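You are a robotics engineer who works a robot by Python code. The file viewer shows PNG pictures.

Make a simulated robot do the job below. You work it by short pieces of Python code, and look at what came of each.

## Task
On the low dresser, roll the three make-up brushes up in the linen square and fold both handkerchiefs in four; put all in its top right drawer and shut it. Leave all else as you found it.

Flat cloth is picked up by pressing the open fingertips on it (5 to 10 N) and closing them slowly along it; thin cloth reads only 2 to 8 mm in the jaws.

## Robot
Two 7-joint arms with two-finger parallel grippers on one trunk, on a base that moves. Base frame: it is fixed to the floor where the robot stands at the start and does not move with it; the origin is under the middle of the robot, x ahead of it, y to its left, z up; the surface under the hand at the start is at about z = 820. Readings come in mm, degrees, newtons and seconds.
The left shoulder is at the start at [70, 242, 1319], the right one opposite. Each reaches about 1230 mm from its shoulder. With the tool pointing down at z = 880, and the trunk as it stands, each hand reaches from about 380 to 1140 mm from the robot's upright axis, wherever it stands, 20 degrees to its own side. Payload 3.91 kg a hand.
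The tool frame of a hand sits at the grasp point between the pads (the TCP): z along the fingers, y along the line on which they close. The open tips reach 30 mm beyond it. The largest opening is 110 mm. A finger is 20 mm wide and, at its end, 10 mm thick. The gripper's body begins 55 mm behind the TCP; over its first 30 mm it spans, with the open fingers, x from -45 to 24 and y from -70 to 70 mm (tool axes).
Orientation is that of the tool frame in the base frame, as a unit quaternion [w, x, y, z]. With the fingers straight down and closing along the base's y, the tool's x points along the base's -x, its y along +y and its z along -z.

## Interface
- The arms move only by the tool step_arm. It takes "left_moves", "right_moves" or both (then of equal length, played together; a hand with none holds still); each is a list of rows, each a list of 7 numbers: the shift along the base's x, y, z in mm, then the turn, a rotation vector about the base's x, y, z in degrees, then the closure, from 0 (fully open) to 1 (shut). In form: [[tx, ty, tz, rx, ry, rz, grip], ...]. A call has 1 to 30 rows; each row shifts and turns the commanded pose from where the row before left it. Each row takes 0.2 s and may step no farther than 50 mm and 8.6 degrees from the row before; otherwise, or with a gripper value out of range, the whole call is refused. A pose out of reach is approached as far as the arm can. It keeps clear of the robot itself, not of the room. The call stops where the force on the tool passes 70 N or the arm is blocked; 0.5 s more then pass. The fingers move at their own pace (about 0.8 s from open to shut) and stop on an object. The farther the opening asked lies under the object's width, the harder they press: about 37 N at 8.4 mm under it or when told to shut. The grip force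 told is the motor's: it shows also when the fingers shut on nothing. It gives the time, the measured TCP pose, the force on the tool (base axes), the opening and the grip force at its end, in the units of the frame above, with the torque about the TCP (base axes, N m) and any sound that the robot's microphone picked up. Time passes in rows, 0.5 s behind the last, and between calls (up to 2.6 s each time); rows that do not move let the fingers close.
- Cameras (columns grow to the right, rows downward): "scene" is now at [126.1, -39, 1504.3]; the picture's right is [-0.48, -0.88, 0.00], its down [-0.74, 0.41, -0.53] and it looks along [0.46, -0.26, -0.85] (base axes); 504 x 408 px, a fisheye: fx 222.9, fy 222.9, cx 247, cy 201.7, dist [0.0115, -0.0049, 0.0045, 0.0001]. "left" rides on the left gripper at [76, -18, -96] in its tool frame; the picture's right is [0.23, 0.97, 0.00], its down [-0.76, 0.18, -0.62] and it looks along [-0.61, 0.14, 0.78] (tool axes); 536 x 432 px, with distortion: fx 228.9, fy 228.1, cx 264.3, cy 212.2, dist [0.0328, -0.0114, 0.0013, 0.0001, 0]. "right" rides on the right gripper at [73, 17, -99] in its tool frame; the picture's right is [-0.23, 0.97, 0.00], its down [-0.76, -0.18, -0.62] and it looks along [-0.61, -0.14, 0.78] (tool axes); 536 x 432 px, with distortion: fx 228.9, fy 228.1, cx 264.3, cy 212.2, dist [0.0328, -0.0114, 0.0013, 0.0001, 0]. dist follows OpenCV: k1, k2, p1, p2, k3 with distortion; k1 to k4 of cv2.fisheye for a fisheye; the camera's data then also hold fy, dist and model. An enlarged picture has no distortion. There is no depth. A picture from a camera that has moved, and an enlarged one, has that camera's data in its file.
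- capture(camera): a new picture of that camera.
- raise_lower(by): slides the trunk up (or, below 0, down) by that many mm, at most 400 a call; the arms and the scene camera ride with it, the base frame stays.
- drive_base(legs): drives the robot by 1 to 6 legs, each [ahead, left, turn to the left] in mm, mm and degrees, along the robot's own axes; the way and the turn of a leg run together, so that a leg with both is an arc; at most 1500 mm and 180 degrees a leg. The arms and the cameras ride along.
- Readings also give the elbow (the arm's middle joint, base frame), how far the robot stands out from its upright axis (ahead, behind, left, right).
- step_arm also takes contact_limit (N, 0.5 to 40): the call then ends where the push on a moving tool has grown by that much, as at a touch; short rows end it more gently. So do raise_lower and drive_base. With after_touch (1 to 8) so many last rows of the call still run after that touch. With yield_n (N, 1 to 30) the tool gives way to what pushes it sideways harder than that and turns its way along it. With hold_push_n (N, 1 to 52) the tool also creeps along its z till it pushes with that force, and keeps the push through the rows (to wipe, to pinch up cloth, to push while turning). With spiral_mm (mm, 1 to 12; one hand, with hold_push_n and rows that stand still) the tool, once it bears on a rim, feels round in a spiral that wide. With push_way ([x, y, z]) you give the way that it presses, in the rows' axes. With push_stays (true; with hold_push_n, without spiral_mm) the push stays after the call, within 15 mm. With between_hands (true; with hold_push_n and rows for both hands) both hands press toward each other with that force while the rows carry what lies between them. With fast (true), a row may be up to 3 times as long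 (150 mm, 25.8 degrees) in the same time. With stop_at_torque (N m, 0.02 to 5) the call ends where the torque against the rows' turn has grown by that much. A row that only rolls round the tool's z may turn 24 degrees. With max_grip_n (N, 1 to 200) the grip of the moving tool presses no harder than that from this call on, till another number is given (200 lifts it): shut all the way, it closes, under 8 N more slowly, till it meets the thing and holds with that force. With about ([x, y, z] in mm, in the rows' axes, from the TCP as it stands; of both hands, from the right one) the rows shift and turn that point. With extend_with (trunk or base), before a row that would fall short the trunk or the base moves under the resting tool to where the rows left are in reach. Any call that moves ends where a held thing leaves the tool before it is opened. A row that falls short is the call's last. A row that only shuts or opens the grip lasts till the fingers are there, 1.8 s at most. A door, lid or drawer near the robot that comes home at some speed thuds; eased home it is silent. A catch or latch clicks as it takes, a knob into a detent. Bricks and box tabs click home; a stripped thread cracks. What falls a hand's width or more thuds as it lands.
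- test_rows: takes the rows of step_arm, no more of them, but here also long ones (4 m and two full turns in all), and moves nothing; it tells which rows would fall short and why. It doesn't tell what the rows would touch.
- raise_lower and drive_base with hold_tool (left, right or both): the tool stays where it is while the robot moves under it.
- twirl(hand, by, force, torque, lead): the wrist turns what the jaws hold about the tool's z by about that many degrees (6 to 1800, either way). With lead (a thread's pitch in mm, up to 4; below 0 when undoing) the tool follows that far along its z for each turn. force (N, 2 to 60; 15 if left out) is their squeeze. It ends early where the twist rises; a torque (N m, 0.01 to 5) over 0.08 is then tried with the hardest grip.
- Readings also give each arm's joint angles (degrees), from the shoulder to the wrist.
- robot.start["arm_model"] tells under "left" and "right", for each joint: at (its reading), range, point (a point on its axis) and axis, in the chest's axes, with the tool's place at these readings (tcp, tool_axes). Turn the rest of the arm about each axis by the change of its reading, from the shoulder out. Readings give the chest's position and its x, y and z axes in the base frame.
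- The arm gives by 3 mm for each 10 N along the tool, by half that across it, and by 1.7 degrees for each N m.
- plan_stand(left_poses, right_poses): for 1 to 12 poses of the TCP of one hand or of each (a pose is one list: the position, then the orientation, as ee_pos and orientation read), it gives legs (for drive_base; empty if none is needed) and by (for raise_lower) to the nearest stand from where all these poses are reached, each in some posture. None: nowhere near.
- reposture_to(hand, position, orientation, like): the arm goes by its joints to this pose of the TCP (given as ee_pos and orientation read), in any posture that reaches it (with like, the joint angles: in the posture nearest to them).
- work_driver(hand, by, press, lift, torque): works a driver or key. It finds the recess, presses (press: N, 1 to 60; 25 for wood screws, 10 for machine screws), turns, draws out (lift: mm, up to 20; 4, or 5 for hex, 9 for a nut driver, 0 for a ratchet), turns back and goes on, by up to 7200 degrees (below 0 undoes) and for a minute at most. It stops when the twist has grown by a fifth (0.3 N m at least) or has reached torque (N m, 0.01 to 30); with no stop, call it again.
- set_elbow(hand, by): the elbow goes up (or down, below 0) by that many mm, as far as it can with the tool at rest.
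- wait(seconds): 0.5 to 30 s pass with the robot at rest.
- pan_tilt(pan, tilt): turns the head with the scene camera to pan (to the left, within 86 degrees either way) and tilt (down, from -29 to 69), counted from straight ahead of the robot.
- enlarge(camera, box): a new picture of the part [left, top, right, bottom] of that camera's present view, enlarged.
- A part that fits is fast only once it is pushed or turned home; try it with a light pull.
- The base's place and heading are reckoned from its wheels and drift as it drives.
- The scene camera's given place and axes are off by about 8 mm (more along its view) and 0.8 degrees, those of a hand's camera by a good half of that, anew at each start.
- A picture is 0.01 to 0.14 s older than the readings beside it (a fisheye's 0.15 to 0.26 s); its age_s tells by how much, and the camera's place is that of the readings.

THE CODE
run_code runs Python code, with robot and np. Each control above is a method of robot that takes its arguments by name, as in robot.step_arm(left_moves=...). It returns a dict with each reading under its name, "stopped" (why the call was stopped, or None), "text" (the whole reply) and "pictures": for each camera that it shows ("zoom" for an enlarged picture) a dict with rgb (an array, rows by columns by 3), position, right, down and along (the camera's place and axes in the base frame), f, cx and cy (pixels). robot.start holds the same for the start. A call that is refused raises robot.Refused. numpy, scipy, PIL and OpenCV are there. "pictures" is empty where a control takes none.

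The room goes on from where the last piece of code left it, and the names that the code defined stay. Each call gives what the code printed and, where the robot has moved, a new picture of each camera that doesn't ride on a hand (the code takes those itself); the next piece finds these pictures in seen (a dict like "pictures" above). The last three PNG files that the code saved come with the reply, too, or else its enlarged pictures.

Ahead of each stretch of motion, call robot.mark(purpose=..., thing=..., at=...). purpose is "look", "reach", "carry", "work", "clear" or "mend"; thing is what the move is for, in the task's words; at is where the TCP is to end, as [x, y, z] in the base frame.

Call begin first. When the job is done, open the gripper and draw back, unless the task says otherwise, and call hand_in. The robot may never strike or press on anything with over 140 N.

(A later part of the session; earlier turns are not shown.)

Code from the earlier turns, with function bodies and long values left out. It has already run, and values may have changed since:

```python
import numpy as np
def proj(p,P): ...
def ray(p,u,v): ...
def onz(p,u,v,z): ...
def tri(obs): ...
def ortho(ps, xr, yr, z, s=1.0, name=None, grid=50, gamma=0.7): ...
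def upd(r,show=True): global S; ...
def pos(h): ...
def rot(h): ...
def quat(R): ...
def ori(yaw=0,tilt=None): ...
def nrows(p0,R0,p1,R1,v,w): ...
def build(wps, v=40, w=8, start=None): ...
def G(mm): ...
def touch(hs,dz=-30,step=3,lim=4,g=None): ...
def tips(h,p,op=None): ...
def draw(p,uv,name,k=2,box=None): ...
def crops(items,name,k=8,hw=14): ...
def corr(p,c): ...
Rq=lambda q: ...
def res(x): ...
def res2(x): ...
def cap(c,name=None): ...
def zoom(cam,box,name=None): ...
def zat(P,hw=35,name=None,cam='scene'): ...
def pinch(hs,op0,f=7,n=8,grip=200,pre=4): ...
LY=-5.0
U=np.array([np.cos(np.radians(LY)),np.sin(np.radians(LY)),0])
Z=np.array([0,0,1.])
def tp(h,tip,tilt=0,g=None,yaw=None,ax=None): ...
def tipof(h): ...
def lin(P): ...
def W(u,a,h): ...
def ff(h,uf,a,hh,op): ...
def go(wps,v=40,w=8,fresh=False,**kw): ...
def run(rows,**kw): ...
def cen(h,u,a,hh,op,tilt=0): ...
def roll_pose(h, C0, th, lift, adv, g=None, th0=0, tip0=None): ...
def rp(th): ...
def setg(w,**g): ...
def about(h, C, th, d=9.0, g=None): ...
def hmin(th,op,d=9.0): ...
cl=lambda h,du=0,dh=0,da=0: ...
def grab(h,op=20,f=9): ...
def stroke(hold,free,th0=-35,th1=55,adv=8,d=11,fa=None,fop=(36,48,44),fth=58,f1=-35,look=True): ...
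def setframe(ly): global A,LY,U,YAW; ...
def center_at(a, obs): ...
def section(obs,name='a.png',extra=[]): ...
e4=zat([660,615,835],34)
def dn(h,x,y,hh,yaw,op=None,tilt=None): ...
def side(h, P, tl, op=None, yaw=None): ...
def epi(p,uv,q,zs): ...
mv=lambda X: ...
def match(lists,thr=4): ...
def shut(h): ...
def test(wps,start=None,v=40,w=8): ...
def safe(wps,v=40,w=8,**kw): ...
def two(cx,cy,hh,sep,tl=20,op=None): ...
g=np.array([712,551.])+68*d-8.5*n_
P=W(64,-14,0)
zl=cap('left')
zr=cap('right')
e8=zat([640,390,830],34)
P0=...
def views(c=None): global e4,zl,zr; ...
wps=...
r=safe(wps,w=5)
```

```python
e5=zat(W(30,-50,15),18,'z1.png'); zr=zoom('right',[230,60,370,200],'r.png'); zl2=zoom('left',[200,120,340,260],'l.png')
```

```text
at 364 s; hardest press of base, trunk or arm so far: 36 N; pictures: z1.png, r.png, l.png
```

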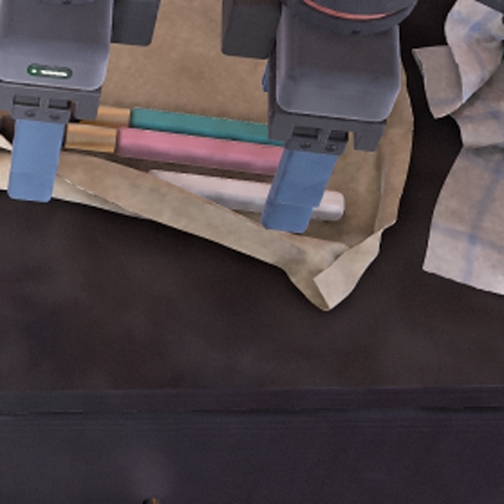

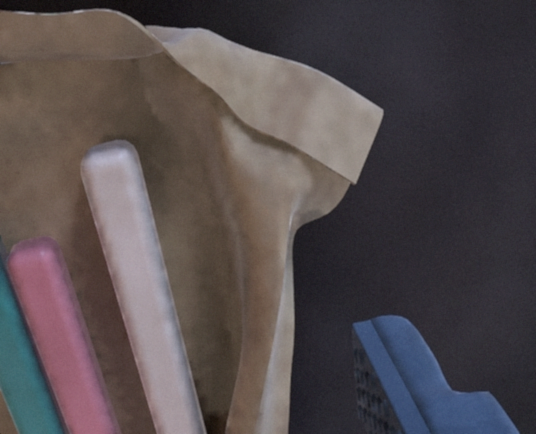

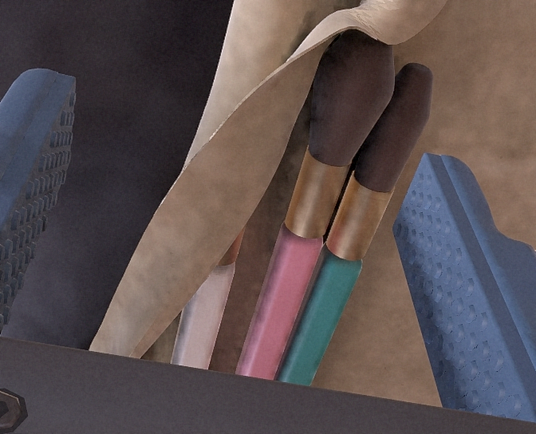

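```python
for n,ob in dict(corner=[(zr,356,185),(e5,314,279)],fold=[(zr,383,110),(e5,330,310)],kink=[(zr,298,228),(e5,282,268)],twist=[(zr,160,45),(e5,382,231)]).items():
    X,e=tri(ob); print(n,lin(X),np.array(e))
def rays(obs,hs=(10,20,30,40)):
    for p,uv in obs: print(uv,[lin(onz(p,*uv,820+h))[:2] for h in hs])
rays([(zr,(293,300)),(zr,(275,330)),(zr,(243,320)),(zr,(288,420)),(zr,(230,420))])
rays([(e5,(250,255)),(e5,(255,222)),(e5,(200,235)),(e5,(205,198)),(e5,(140,215)),(e5,(145,175))])
rays([(zl2,(160,205)),(zl2,(255,205)),(zl2,(110,300)),(zl2,(195,300))])
rays([(zl2,(205,320)),(zl2,(275,310)),(zl2,(320,320)),(zr,(145,300)),(zr,(55,320))],(8.5,))
```

```text
corner [ 15.7 -77.4  17.6] [0.1 0.1]
fold [  6.7 -87.4   5.5] [0. 0.]
kink [ 27.7 -65.2   4.3] [0.6 0.6]
twist [  50.3 -111.9   13.9] [0. 0.]
(293, 300) [array([ 31.3, -50.4]), array([ 32.2, -55.4]), array([ 33.1, -60.5]), array([ 34.1, -65.5])]
(275, 330) [array([ 36.8, -43.3]), array([ 37.3, -48.8]), array([ 37.9, -54.2]), array([ 38.5, -59.7])]
(243, 320) [array([ 44.2, -48. ]), array([ 44.3, -53.2]), array([ 44.5, -58.4]), array([ 44.6, -63.5])]
(288, 420) [array([ 37. , -14.9]), array([ 37.6, -22.1]), array([ 38.2, -29.3]), array([ 38.7, -36.5])]
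(230, 420) [array([ 52.7, -18.8]), array([ 52.3, -25.7]), array([ 52. , -32.7]), array([ 51.6, -39.6])]
(250, 255) [array([ 29.9, -48.2]), array([ 23.4, -46.5]), array([ 17. , -44.7]), array([ 10.5, -43. ])]
(255, 222) [array([ 49.6, -50.6]), array([ 42.9, -48.8]), array([ 36.2, -47.1]), array([ 29.5, -45.3])]
(200, 235) [array([ 38.2, -23.7]), array([ 31.6, -22.2]), array([ 25. , -20.8]), array([ 18.5, -19.4])]
(205, 198) [array([ 60.6, -25.7]), array([ 53.7, -24.3]), array([ 46.8, -22.8]), array([ 40. , -21.4])]
(140, 215) [array([45.9,  6.2]), array([39.2,  7.2]), array([32.6,  8.3]), array([25.9,  9.3])]
(145, 175) [array([70.4,  4.6]), array([63.4,  5.7]), array([56.4,  6.7]), array([49.5,  7.8])]
(160, 205) [array([46.9, 16.6]), array([46.8, 23.1]), array([46.7, 29.5]), array([46.6, 36. ])]
(255, 205) [array([73.8, 22.8]), array([72.2, 28.9]), array([70.6, 35. ]), array([69. , 41.1])]
(110, 300) [array([ 36.6, -22.5]), array([ 37.1, -13.9]), array([37.6, -5.2]), array([38.1,  3.5])]
(195, 300) [array([ 63.3, -16.5]), array([62.3, -8.2]), array([61.3,  0.1]), array([60.3,  8.5])]
(205, 320) [array([ 68.3, -25.6])]
(275, 310) [array([ 89.9, -16.2])]
(320, 320) [array([105.7, -17.1])]
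(145, 300) [array([ 67. , -58.5])]
(55, 320) [array([ 90.6, -58.6])]
at 364 s; hardest press of base, trunk or arm so far: 36 N; pictures: none, as the robot has not moved
```

```python
robot.mark(purpose='mend',thing='linen square',at=list(W(105,-55,55)))
r=safe([{'right':cen('right',36,-54,26,27),'left':cen('left',45,60,58,70),'v':14},{'right':cen('right',35.5,-54,3,27),'v':7}],show=False)
zr=zoom('right',[190,110,350,270],'o1.png')
r=go([{'right':(None,None,1),'n':4}],max_grip_n=200,show=False); r=shut('right')
if r['right_opening']>0.8:
    r=safe([{'right':tp('right',W(u,-54,hh),t),'v':7} for u,hh,t in[(39,14,2),(50,25,8),(66,31,15),(85,31,22),(104,28,28)]],w=5,fresh=True)
views(); a=ortho([e4],(580,760),(230,540),835,s=3,name='z1.png',grid=20)
```

```text
t 368.0 stopped: None
  left [638.7, 451.7, 905.7] [0.002, 0.783, 0.623, 0.002] F [0.2, 0.3, -0.5] open 69.8 gf 0.0
  right [603.6, 342.3, 851.2] [0.001, -0.621, 0.784, 0.002] F [-0.3, -1.7, 5.4] open 2.0 gf 37.5
   ["right joints allow a turn about the tool's z of: [260.0, -160.0]", 'hardest press of base, trunk or arm so far: 36 N', 'stops so far: 4']
t 371.7 stopped: None
  left [638.9, 451.8, 905.5] [0.002, 0.783, 0.623, 0.002] F [0.4, 0.2, -0.3] open 69.8 gf 0.1
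  right [685.0, 323.7, 872.9] [-0.152, -0.604, 0.759, 0.188] F [0.2, -0.9, 0.9] open 2.0 gf 37.3
   ["right joints allow a turn about the tool's z of: [210.0, -130.0]", 'hardest press of base, trunk or arm so far: 36 N', 'stops so far: 4']
at 372 s; hardest press of base, trunk or arm so far: 36 N; pictures: scene, r.png, l.png, z1.png
```

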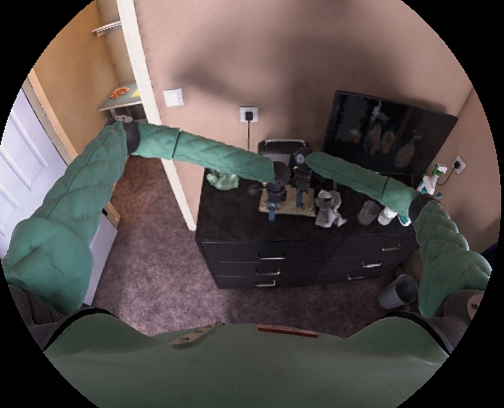

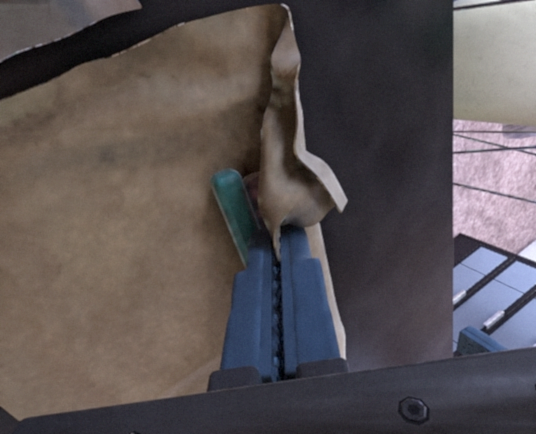

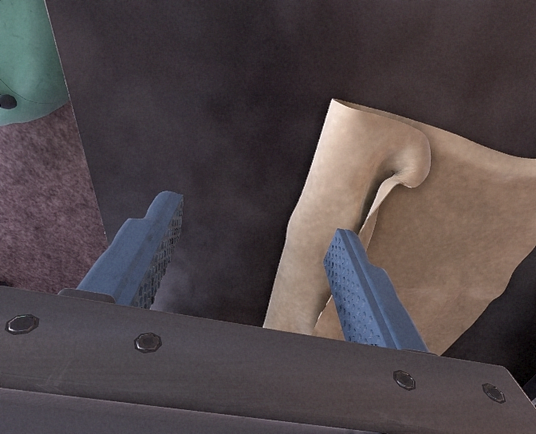

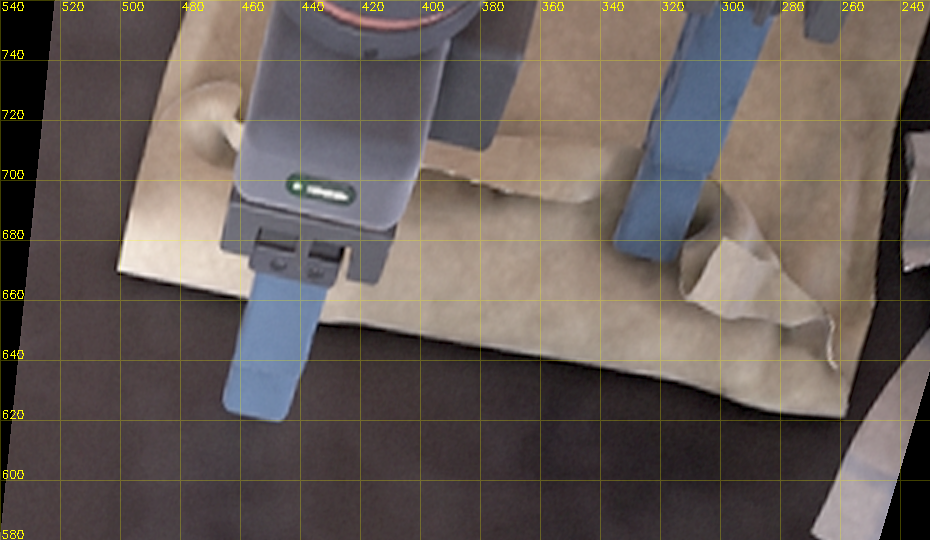

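```python
print([lin(onz(zr,*uv,828.5)) for uv in[(213,185),(240,260)]],[lin(onz(zl,*uv,829)) for uv in[(333,100),(288,235),(265,325)]],[lin(onz(zl,*uv,845)) for uv in[(398,180),(365,230),(320,325)]])
robot.mark(purpose='work',thing='linen square',at=list(W(90,46,33)))
w1=[{'left':ff('left',72,48,40,70),'v':14},{'left':ff('left',74,47,21,70),'v':8},{'left':ff('left',119,46,21,70),'v':7},{'left':ff('left',125,46,14,70),'v':4}]
r=safe(w1,show=False)
if not r['stopped']: r=go([{'left':ff('left',125,46,3,70),'v':3}],contact_limit=4)
views(); print(lin(tipof('left')))
```

```text
[array([120.6, -83.2,   8.5]), array([121.1, -42.9,   8.5])] [array([ 70.3, 112.5,   9. ]), array([69.9, 35.7,  9. ]), array([ 74.9, -46.7,   9. ])] [array([112.7,  87.8,  25. ]), array([108.5,  57.1,  25. ]), array([109.9, -22.1,  25. ])]
t 376.0 stopped: stopped in row 2 (left hand): the force on the tool changed by as much as was asked; the commanded pose now lies on the row's line, as far along as the tool got
  left [679.9, 428.1, 864.3] [0.005, 0.782, 0.623, 0.004] F [0.3, 0.2, 1.1] open 69.8 gf 0.3
  right [685.4, 323.5, 873.0] [-0.151, -0.605, 0.759, 0.189] F [0.5, -1.1, 0.8] open 2.0 gf 37.0
   ["left joints allow a turn about the tool's z of: [150.0, -230.0]", 'hardest press of base, trunk or arm so far: 36 N', 'stops so far: 4', "stopped in row 2 (left hand): the force on the tool changed by as much as was asked; the commanded pose now lies on the row's line, as far along as the tool got"]
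[90.1 46.5 14.3]
at 376 s; hardest press of base, trunk or arm so far: 36 N; pictures: scene, r.png, l.png, z1.png
```

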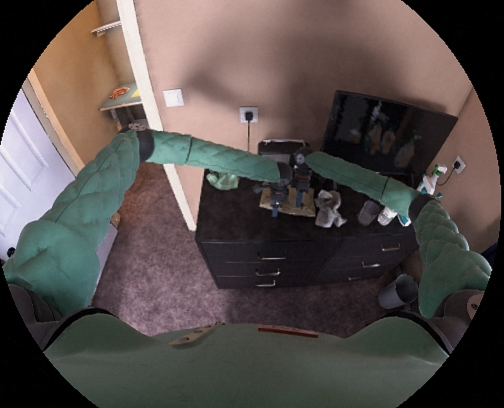

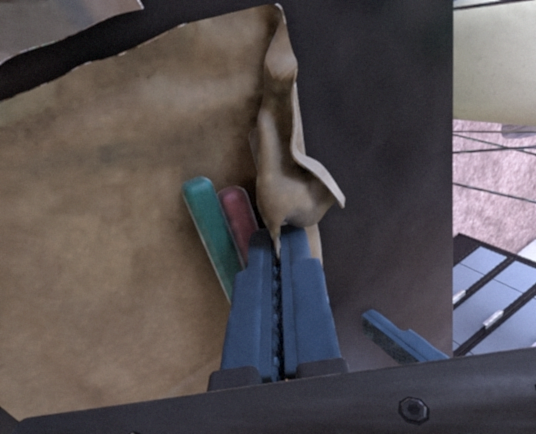

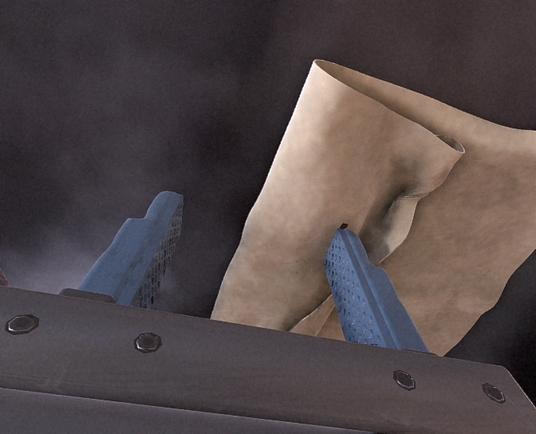

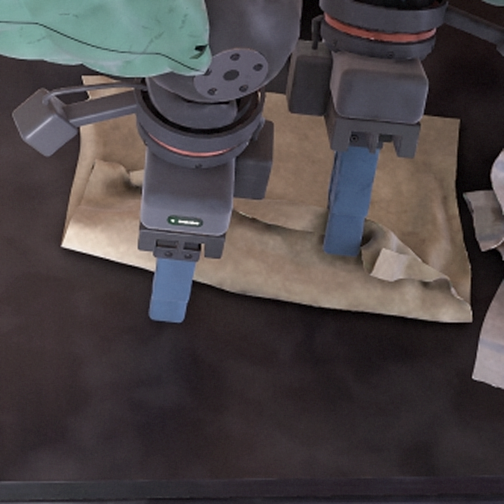

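```python
r=safe([{'left':ff('left',105,46,13.8,70),'v':5},{'left':ff('left',105,46,26,70),'v':6},{'left':ff('left',135,46,26,70),'v':10},{'left':ff('left',136,46,15,70),'v':6}],fresh=True,show=False)
if not r['stopped']: r=go([{'left':ff('left',136,46,3,70),'v':3}],contact_limit=4)
views(); print(lin(tipof('left')))
```

```text
t 380.4 stopped: None
  left [690.1, 425.4, 852.6] [-0.003, 0.782, 0.623, -0.003] F [0.1, 0.2, 0.2] open 69.8 gf 0.1
  right [685.0, 323.6, 873.3] [-0.151, -0.605, 0.759, 0.189] F [0.4, -1.1, 0.8] open 2.0 gf 37.1
   ["left joints allow a turn about the tool's z of: [150.0, -200.0]", 'hardest press of base, trunk or arm so far: 36 N', 'stops so far: 4']
[100.   46.1   2.6]
at 381 s; hardest press of base, trunk or arm so far: 36 N; pictures: scene, r.png, l.png, z1.png
```

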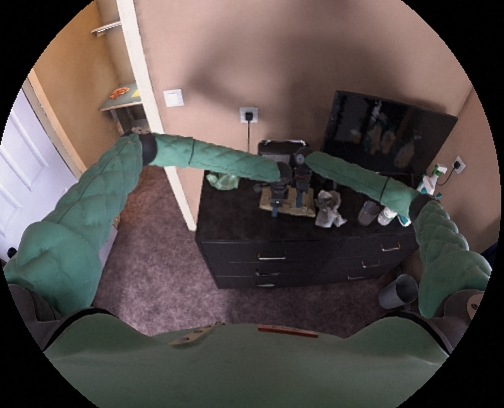

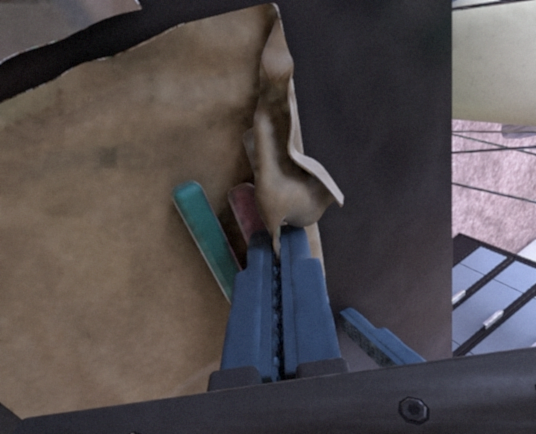

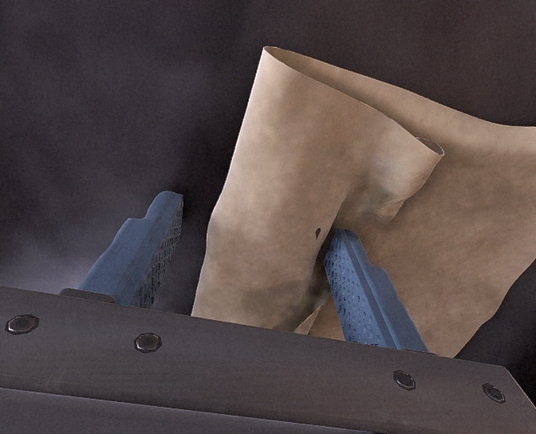

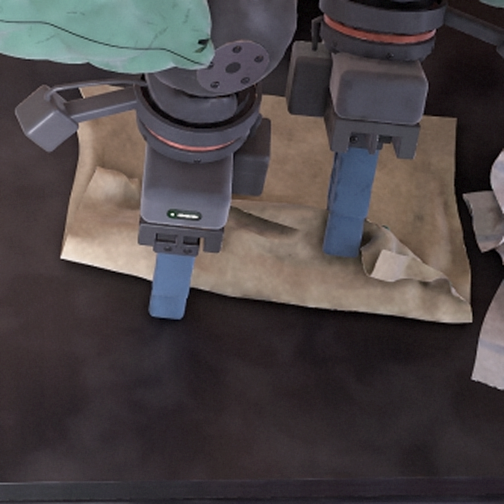

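```python
print([lin(onz(zr,*uv,828.5)) for uv in[(185,188),(228,280),(242,195)]], [lin(onz(zl,*uv,829)) for uv in[(265,47),(210,225),(192,315)]])
r=safe([{'left':cen('left',103,46,2.6,55),'right':tp('right',W(119,-54,28),28),'v':5,'n':3}],fresh=True,show=False)
def rf(h,ur,a,hh,op,tilt=0): return tp(h,W(ur+op/2,a,hh),tilt,G(op))   # ur: the rear finger's pad
r=safe([{'right':rf('right',116,-55,29,24,22),'n':3},{'right':rf('right',120,-58,23,30,0),'n':3},{'right':rf('right',152,-60,22,30,0),'v':7}],w=7)
views()
```

```text
[array([132.1, -86.5,   8.5]), array([130.7, -35. ,   8.5]), array([109.7, -73.7,   8.5])] [array([ 86.9, 111.6,   9. ]), array([78.2, 45.8,  9. ]), array([ 75.9, -10.8,   9. ])]
t 385.6 stopped: None
  left [692.6, 424.9, 853.0] [-0.001, 0.785, 0.62, -0.001] F [-0.2, 0.1, 0.1] open 55.0 gf 0.0
  right [730.4, 306.7, 871.5] [-0.001, -0.623, 0.783, 0.0] F [0.2, -1.0, 0.4] open 30.0 gf 0.0
   ["right joints allow a turn about the tool's z of: [110.0, -140.0]", 'hardest press of base, trunk or arm so far: 36 N', 'stops so far: 4']
at 386 s; hardest press of base, trunk or arm so far: 36 N; pictures: scene, r.png, l.png, z1.png
```

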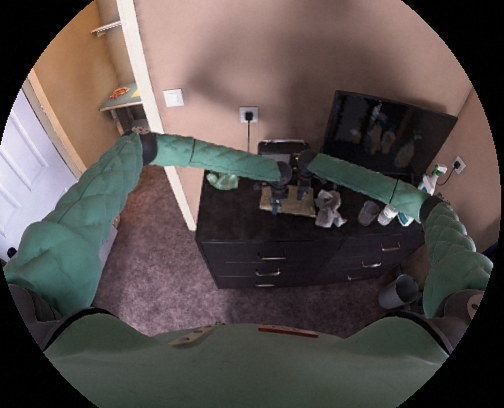

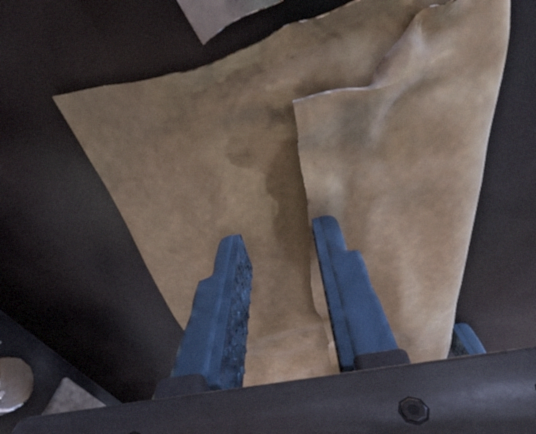

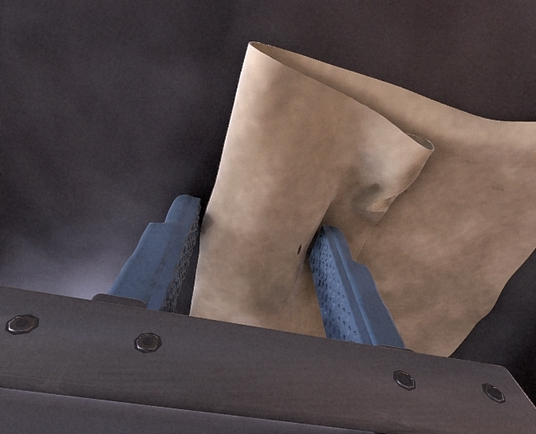

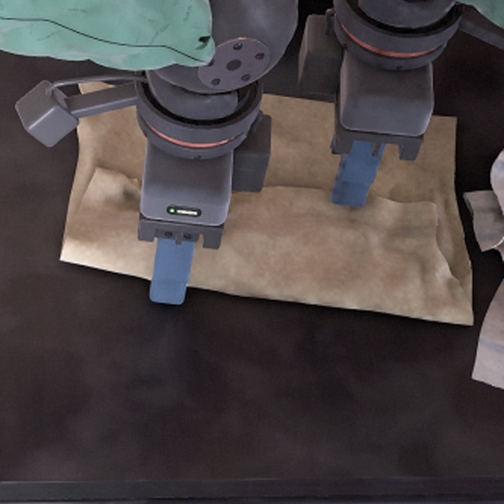

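```python
r=safe([{'right':ff('right',175,-58,30,50),'v':10},{'right':ff('right',143,-55,28,76),'v':14,'n':3},{'right':ff('right',143,-54,14,76),'v':7}],show=False)
if not r['stopped']: r=go([{'right':ff('right',143,-54,2.8,76),'v':3}],contact_limit=4)
views(); print(lin(tipof('right')))
```

```text
t 389.0 stopped: None
  left [692.7, 424.9, 853.0] [-0.001, 0.785, 0.62, -0.001] F [-0.1, 0.0, 0.1] open 55.0 gf 0.1
  right [671.8, 327.2, 852.8] [0.001, -0.623, 0.783, 0.002] F [0.2, -1.3, 0.5] open 76.0 gf 0.2
   ["right joints allow a turn about the tool's z of: [140.0, -150.0]", 'hardest press of base, trunk or arm so far: 36 N', 'stops so far: 4']
[104.5 -53.5   2.8]
at 389 s; hardest press of base, trunk or arm so far: 36 N; pictures: scene, r.png, l.png, z1.png
```

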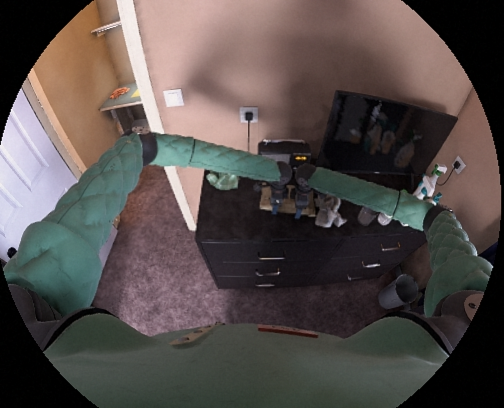

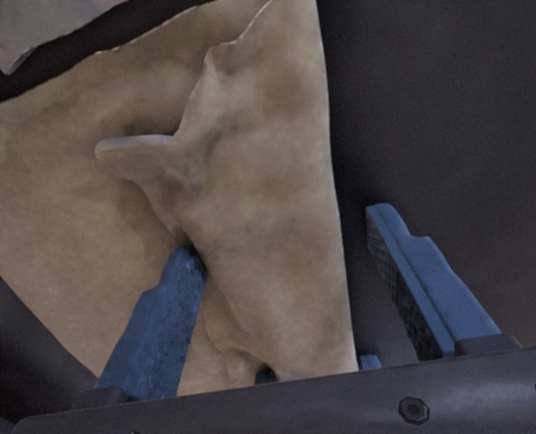

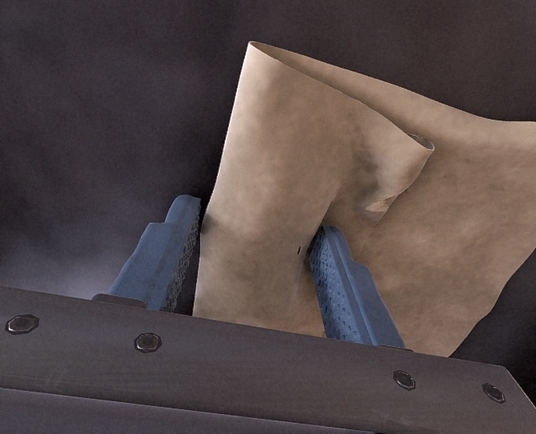

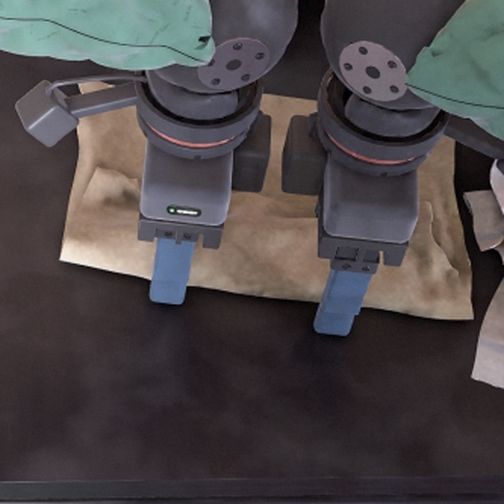

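```python
r=go([{'left':cen('left',101,46,3,49),'right':cen('right',102,-54,2.8,50),'n':4}],fresh=True,show=False)
r=go([{'right':cen('right',101,-54,2.8,20),'n':5},{'right':(None,None,None),'n':1}],max_grip_n=12)
views()
```

```text
t 392.8 stopped: None
  left [691.1, 425.2, 853.1] [0.001, 0.783, 0.623, 0.002] F [0.2, 0.1, -0.1] open 48.0 gf 0.1
  right [668.4, 327.2, 852.9] [-0.001, -0.622, 0.783, -0.001] F [-0.1, -1.1, 0.6] open 39.4 gf 10.4
   ["right joints allow a turn about the tool's z of: [140.0, -150.0]", 'hardest press of base, trunk or arm so far: 36 N', 'stops so far: 4']
at 393 s; hardest press of base, trunk or arm so far: 36 N; pictures: scene, r.png, l.png, z1.png
```

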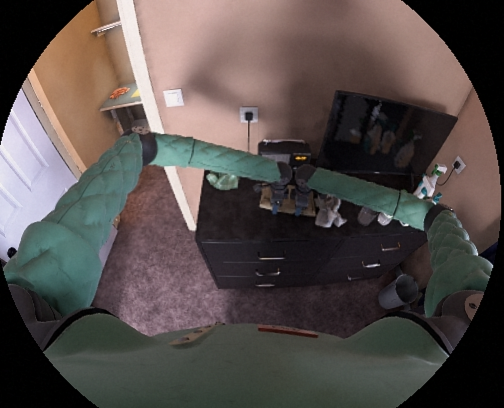

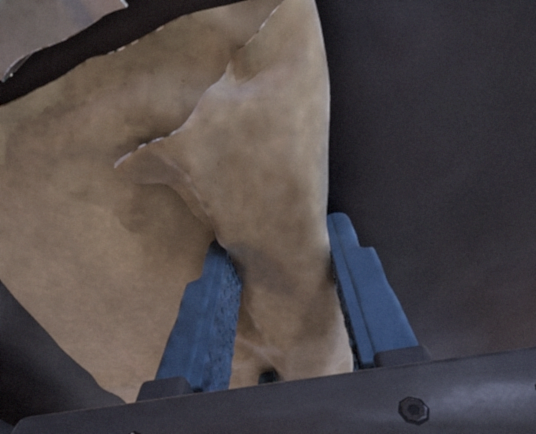

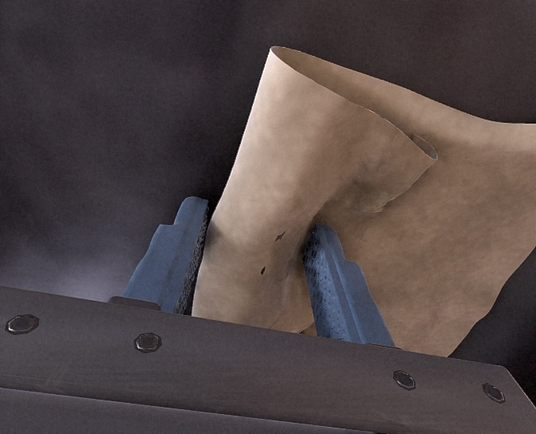

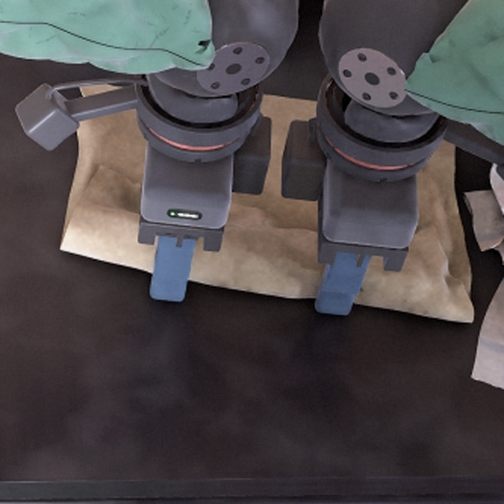

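```python
HC=37.0; wps=[]
for th in(6,16,28,40,48,55):
    s=th/55; hh=max(8.5+(HC-8.5)*s**0.8,hmin(th,45,5.7)-0.3); u=101-29*s**1.5
    wps.append({'right':about('right',(u,-54,hh),th,5.7),'left':about('left',(u,46,hh+0.3),th,5.7,45)})
r=safe(wps,w=4.5,v=7,fresh=True); views(W(80,0,25)); print(r['left_joint angles'],r['right_joint angles'])
```

```text
t 399.6 stopped: None
  left [681.3, 427.0, 871.7] [-0.363, 0.691, 0.554, -0.29] F [0.4, 0.3, -0.2] open 44.9 gf 0.0
  right [659.4, 330.0, 871.6] [-0.287, -0.552, 0.695, 0.36] F [0.7, -1.1, 0.2] open 39.4 gf 10.0
   ["left joints allow a turn about the tool's z of: [120.0, -140.0]", "right joints allow a turn about the tool's z of: [140.0, -130.0]", 'hardest press of base, trunk or arm so far: 36 N', 'stops so far: 4']
[66.9, 0.5, -104.0, 50.3, 118.6, -104.5, -46.0] [57.6, 33.8, -85.0, 72.1, 107.2, -107.5, -42.5]
at 400 s; hardest press of base, trunk or arm so far: 36 N; pictures: scene, r.png, l.png, z1.png
```

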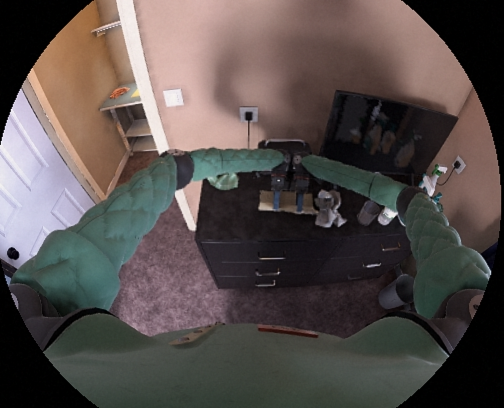

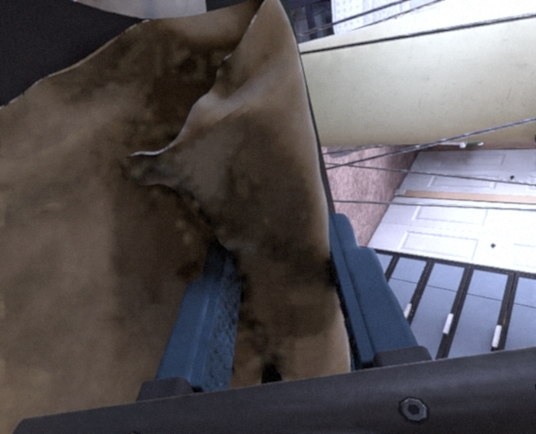

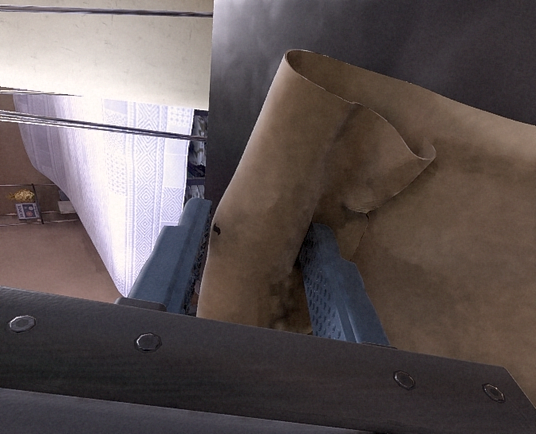

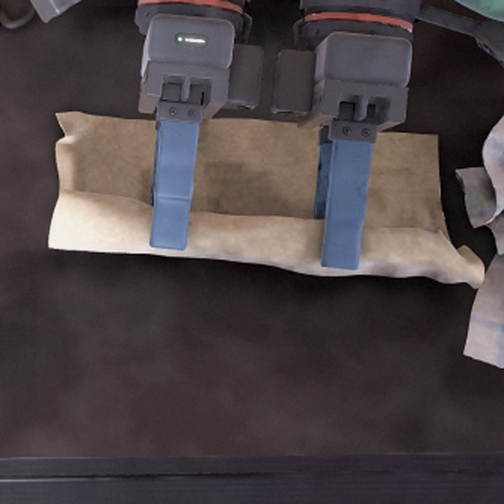

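```python
c=lambda a,du=0,dh=0:(72+du,a,HC+dh)
w=[{'left':about('left',c(46),55,3,50),'n':2},{'left':about('left',c(48),52,-22,52),'v':10},{'left':about('left',c(50),25,-36,50),'v':20},{'left':about('left',c(40),-10,-36,48),'v':20},{'left':about('left',c(3),-35,-32,46),'v':20}]
r=safe(w,w=7.5); views(W(80,0,25))
draw(zl,proj(zl,np.array([W(72+s*0.574,a,HC-s*0.819) for a in(-30,3,40) for s in(-21,21)])),'l.png',1)
```

```text
t 406.9 stopped: None
  left [617.9, 397.5, 907.8] [0.234, 0.745, 0.596, 0.188] F [-0.2, 0.3, -0.4] open 46.8 gf 0.1
  right [659.5, 330.0, 871.4] [-0.288, -0.552, 0.695, 0.359] F [0.4, -1.2, 0.4] open 39.4 gf 10.2
   ["left joints allow a turn about the tool's z of: [220.0, -230.0]", 'hardest press of base, trunk or arm so far: 36 N', 'stops so far: 4']
at 407 s; hardest press of base, trunk or arm so far: 36 N; pictures: scene, r.png, z1.png, l.png
```

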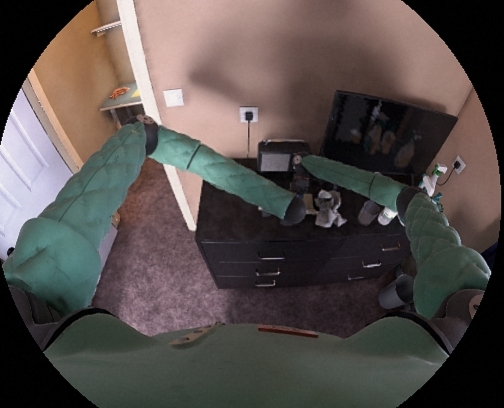

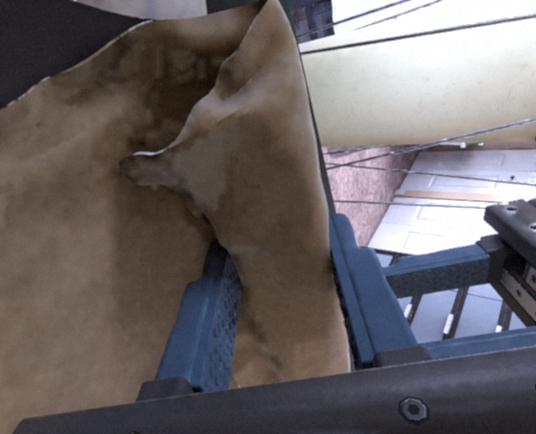

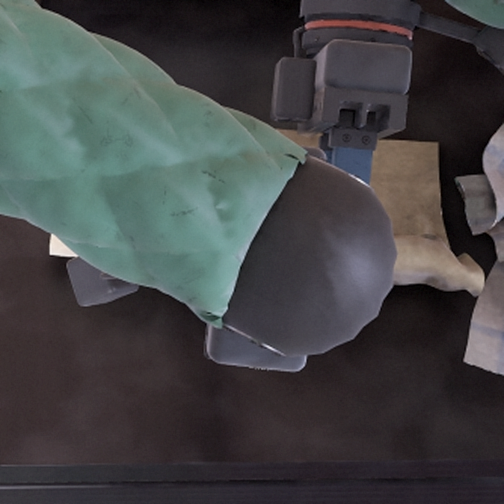

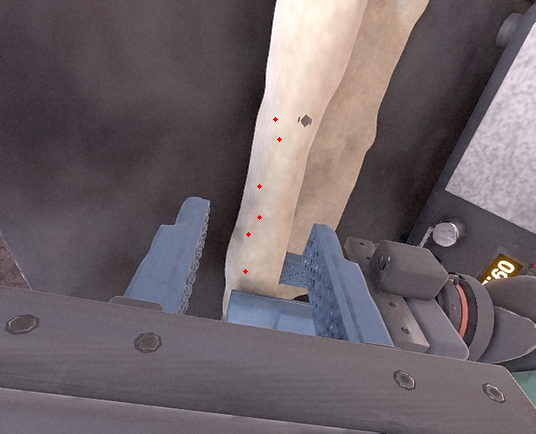

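```python
r=safe([{'left':about('left',c(2,3.3,2.3),-35,20,44),'v':9}],show=False)
r=go([{'left':(None,None,G(8)),'n':4},{'left':(None,None,None),'n':1}],max_grip_n=12); views(W(80,0,25))
```

```text
t 414.9 stopped: None
  left [649.5, 389.0, 867.5] [0.232, 0.748, 0.594, 0.185] F [-0.2, 0.1, -0.1] open 16.4 gf 10.7
  right [659.1, 330.1, 870.9] [-0.288, -0.553, 0.693, 0.362] F [0.5, -1.0, -0.8] open 40.6 gf 10.5
   ["left joints allow a turn about the tool's z of: [210.0, -230.0]", 'hardest press of base, trunk or arm so far: 36 N', 'stops so far: 4']
at 415 s; hardest press of base, trunk or arm so far: 36 N; pictures: scene, r.png, l.png, z1.png
```

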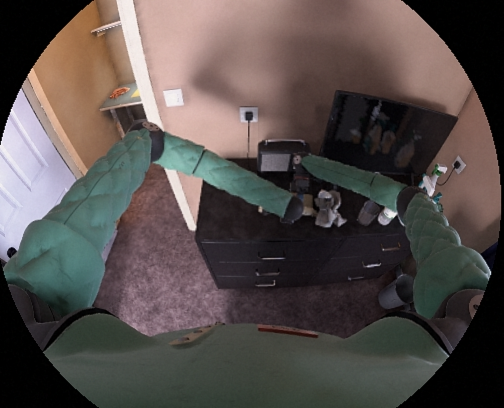

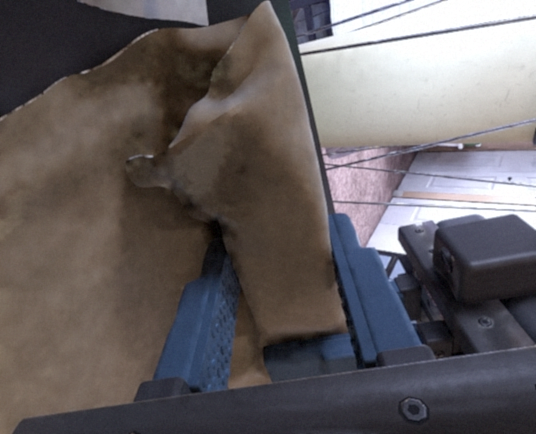

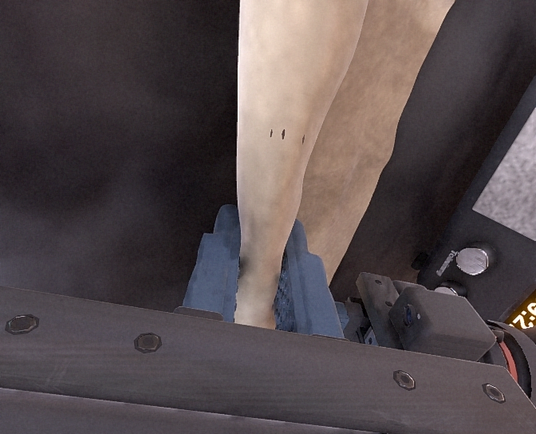

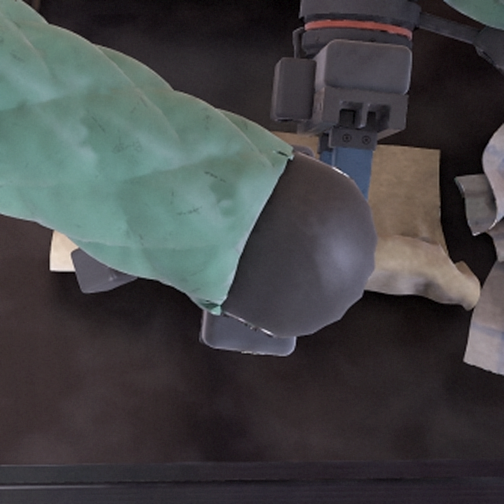

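```python
r=safe([{'right':about('right',c(-54,0,1),55,4,50),'n':3},{'right':about('right',c(-58),52,-24,54),'v':10},{'right':about('right',c(-110,0,10),30,-50,40),'v':22}])
t0=lin(tipof('left')); print(t0)
if not r['stopped']:
    w=[{'left':tp('left',W(u,2,hh),t),'right':tp('right',W(85,-115,85),tr,G(op))} for u,hh,t,tr,op in[(85,19,-20,20,30),(82,15,-3,10,20),(79,14,14,0,10),(76,15,36,0,4)]]
    r=safe(w,w=5,v=12)
views(W(90,0,20))
```

```text
t 419.5 stopped: None
  left [649.2, 389.1, 867.7] [0.237, 0.746, 0.594, 0.185] F [-0.3, 0.1, -0.6] open 15.2 gf 10.3
  right [665.5, 269.9, 936.8] [-0.162, -0.602, 0.756, 0.202] F [-0.1, -1.0, 0.5] open 39.8 gf 0.0
   ["right joints allow a turn about the tool's z of: [210.0, -130.0]", 'hardest press of base, trunk or arm so far: 36 N', 'stops so far: 4']
[85.8  1.4 23.1]
t 423.4 stopped: None
  left [672.8, 383.7, 859.2] [-0.242, 0.744, 0.592, -0.194] F [0.3, 0.1, -0.1] open 14.8 gf 10.2
  right [638.3, 271.5, 935.1] [0.0, -0.623, 0.782, 0.001] F [-0.2, -0.8, 0.1] open 4.7 gf 0.1
   ["left joints allow a turn about the tool's z of: [130.0, -230.0]", "right joints allow a turn about the tool's z of: [230.0, -150.0]", 'hardest press of base, trunk or arm so far: 36 N', 'stops so far: 4']
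at 423 s; hardest press of base, trunk or arm so far: 36 N; pictures: scene, r.png, l.png, z1.png
```

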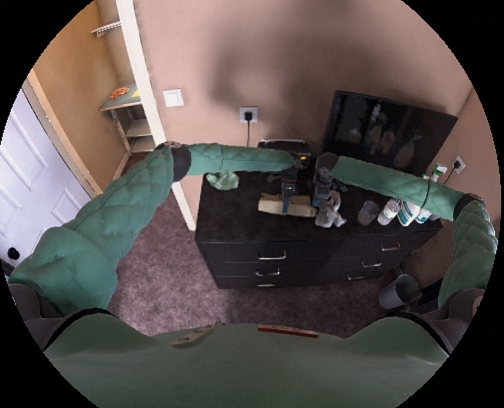

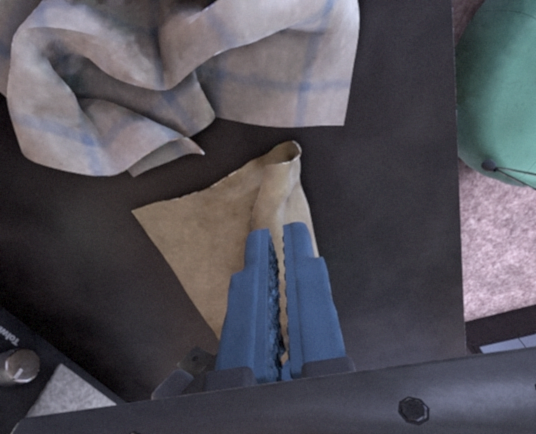

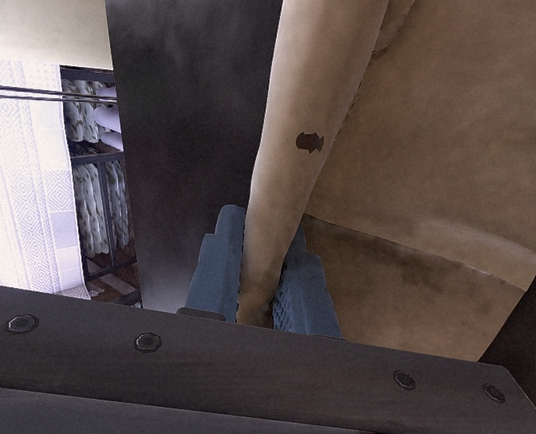

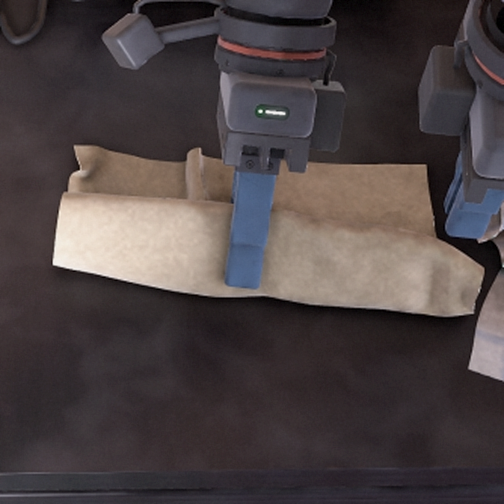

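```python
def lowf(h,u,a,hh,th,op):
    # (u,hh): the front finger's pad tip
    t=np.radians(th); return tp(h,W(u-op/2*np.cos(t),a,hh+op/2*np.sin(t)),th,G(op))
u0=76+7.4*np.cos(np.radians(36)); h0=15-7.4*np.sin(np.radians(36))
w=[{'left':lowf('left',u0,2,h0,36,24),'n':2},{'left':lowf('left',u0+3,2,h0+1,36,50),'n':3},{'left':lowf('left',u0+22,2,h0+3,34,56),'v':6},{'left':lowf('left',u0+48,2,h0+8,28,60),'v':7},{'left':lowf('left',u0+62,4,48,15,50),'v':14},{'left':tp('left',W(100,30,70),0,G(30)),'v':22}]
r=safe(w,w=6); views(W(90,0,20)); a=ortho([e4],(580,800),(230,540),835,s=3,name='z1.png',grid=20)
```

```text
t 427.3 stopped: None
  left [685.2, 410.4, 920.1] [0.002, 0.782, 0.624, -0.001] F [-0.1, 0.3, 0.0] open 35.1 gf 0.4
  right [638.3, 271.1, 935.3] [0.0, -0.623, 0.782, 0.001] F [-0.3, -1.1, 0.5] open 4.7 gf 0.1
   ["left joints allow a turn about the tool's z of: [150.0, -190.0]", 'hardest press of base, trunk or arm so far: 36 N', 'stops so far: 4']
at 427 s; hardest press of base, trunk or arm so far: 36 N; pictures: scene, r.png, l.png, z1.png
```

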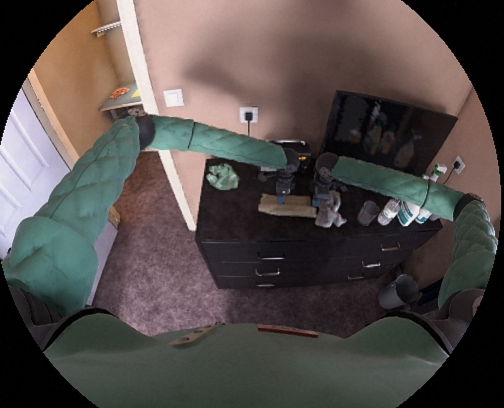

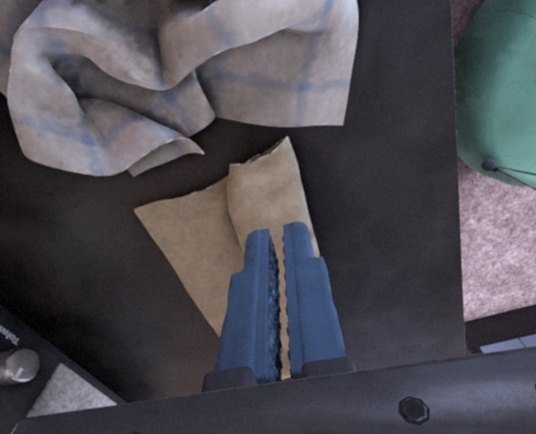

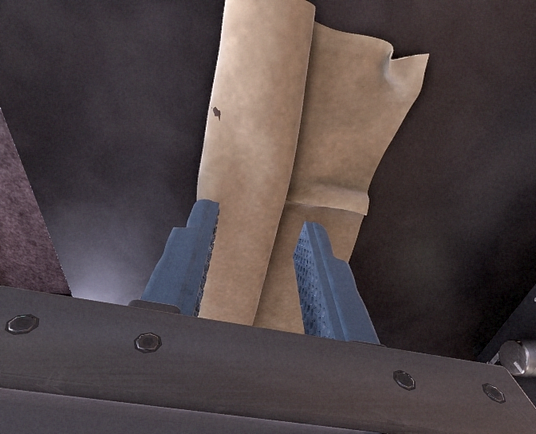

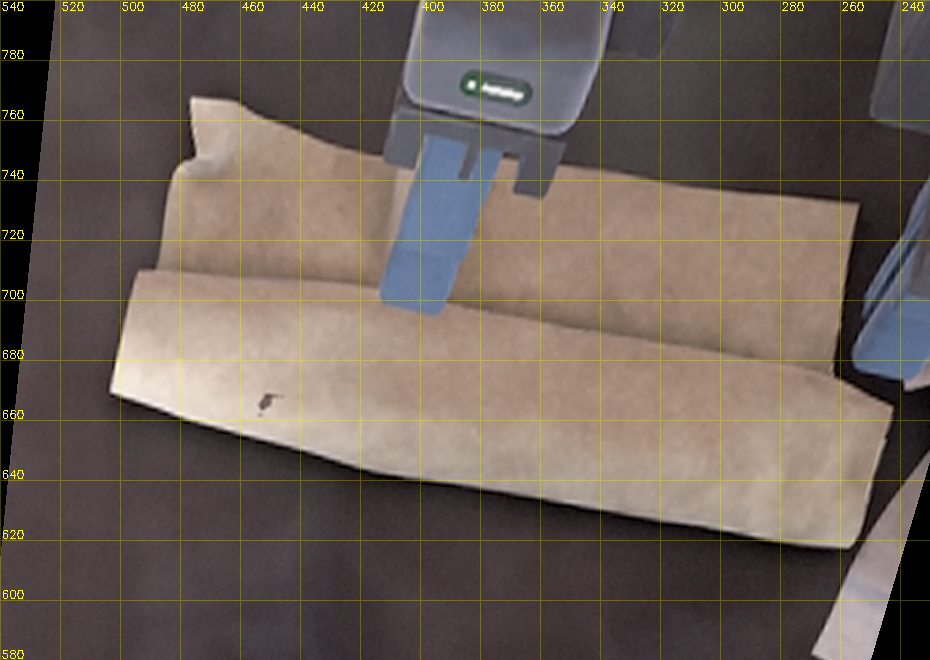

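```python
setframe(-10.5)
print([lin(onz(zl,*uv,830)) for uv in[(225,10),(200,180),(315,20),(290,190),(255,320)]],[lin(onz(zl,*uv,821)) for uv in[(428,54),(367,213)]],lin(onz(zr,135,208,821)),[lin(onz(zr,*uv,830)) for uv in[(290,138),(230,165),(315,250)]])
def top(u,a,hh,op=70): P=W(u,a,0); return dn('left',P[0],P[1],hh,LY,op)
w=[{'right':dn('right',640,170,130,80,30),'left':dn('left',670,395,55,-70,50),'v':28},{'left':top(70,-25,30),'v':16}]
r=safe(w,show=False)
r=touch(['left'],-18,2,2.5); print(lin(tipof('left')))
views(W(90,0,20))
```

```text
[array([ 70.6, 100.2,  10. ]), array([65. , 19.7, 10. ]), array([111.9, 104.6,  10. ]), array([120.6,  24. ,  10. ]), array([119.4, -92. ,  10. ])] [array([173.8, 103.4,   1. ]), array([178.1,  14.9,   1. ])] [ 183.4 -122.6    1. ] [array([  66. , -140.6,   10. ]), array([ 105.7, -135.4,   10. ]), array([ 67.3, -58. ,  10. ])]
t 432.6 stopped: stopped in row 8 (left hand): the force on the tool changed by as much as was asked; the commanded pose now lies on the row's line, as far along as the tool got
  left [645.7, 365.8, 867.9] [-0.002, 0.091, 0.996, 0.0] F [0.0, 0.2, 0.7] open 70.2 gf 0.1
  right [639.6, 169.3, 979.7] [0.001, -0.641, 0.767, -0.001] F [-0.1, -0.8, 0.2] open 30.0 gf 0.0
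   ["left joints allow a turn about the tool's z of: [250.0, -100.0]", 'hardest press of base, trunk or arm so far: 36 N', 'stops so far: 4', "stopped in row 8 (left hand): the force on the tool changed by as much as was asked; the commanded pose now lies on the row's line, as far along as the tool got"]
[ 69.3 -25.   17.9]
at 433 s; hardest press of base, trunk or arm so far: 36 N; pictures: scene, r.png, l.png, z1.png
```

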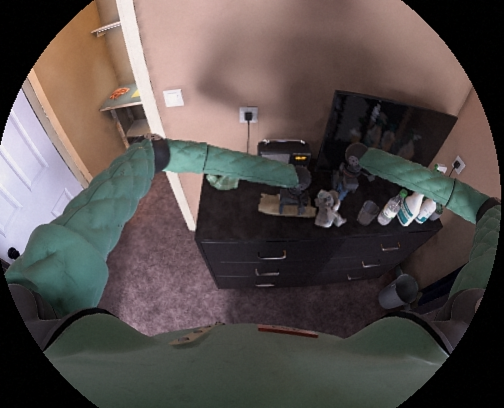

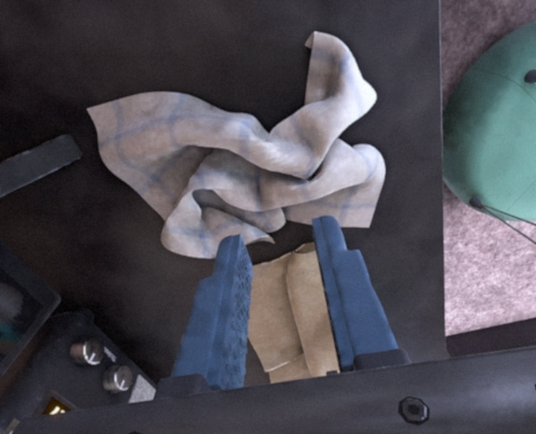

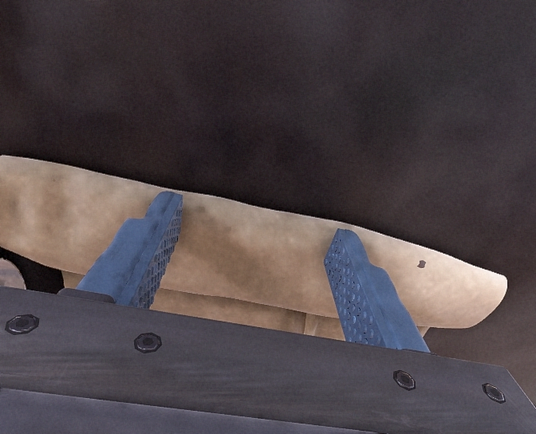

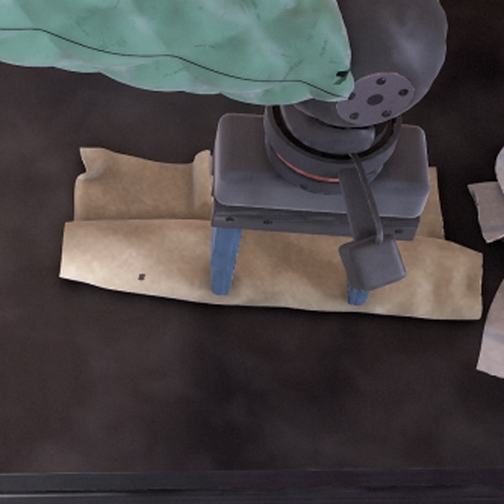

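```python
r=safe([{'left':top(72,-25,16.8)},{'left':top(142,-25,16.8),'v':6}],fresh=True); print(lin(tipof('left')))
views(W(120,0,20))
```

```text
t 435.7 stopped: None
  left [716.4, 352.5, 867.1] [0.002, 0.091, 0.996, 0.001] F [-0.6, 0.2, 2.1] open 70.2 gf 0.0
  right [639.5, 169.2, 979.9] [0.0, -0.641, 0.767, -0.001] F [-0.3, -0.9, 0.1] open 30.0 gf 0.1
   ["left joints allow a turn about the tool's z of: [240.0, -130.0]", 'hardest press of base, trunk or arm so far: 36 N', 'stops so far: 4']
[141.5 -25.1  17.1]
at 436 s; hardest press of base, trunk or arm so far: 36 N; pictures: scene, r.png, l.png, z1.png
```

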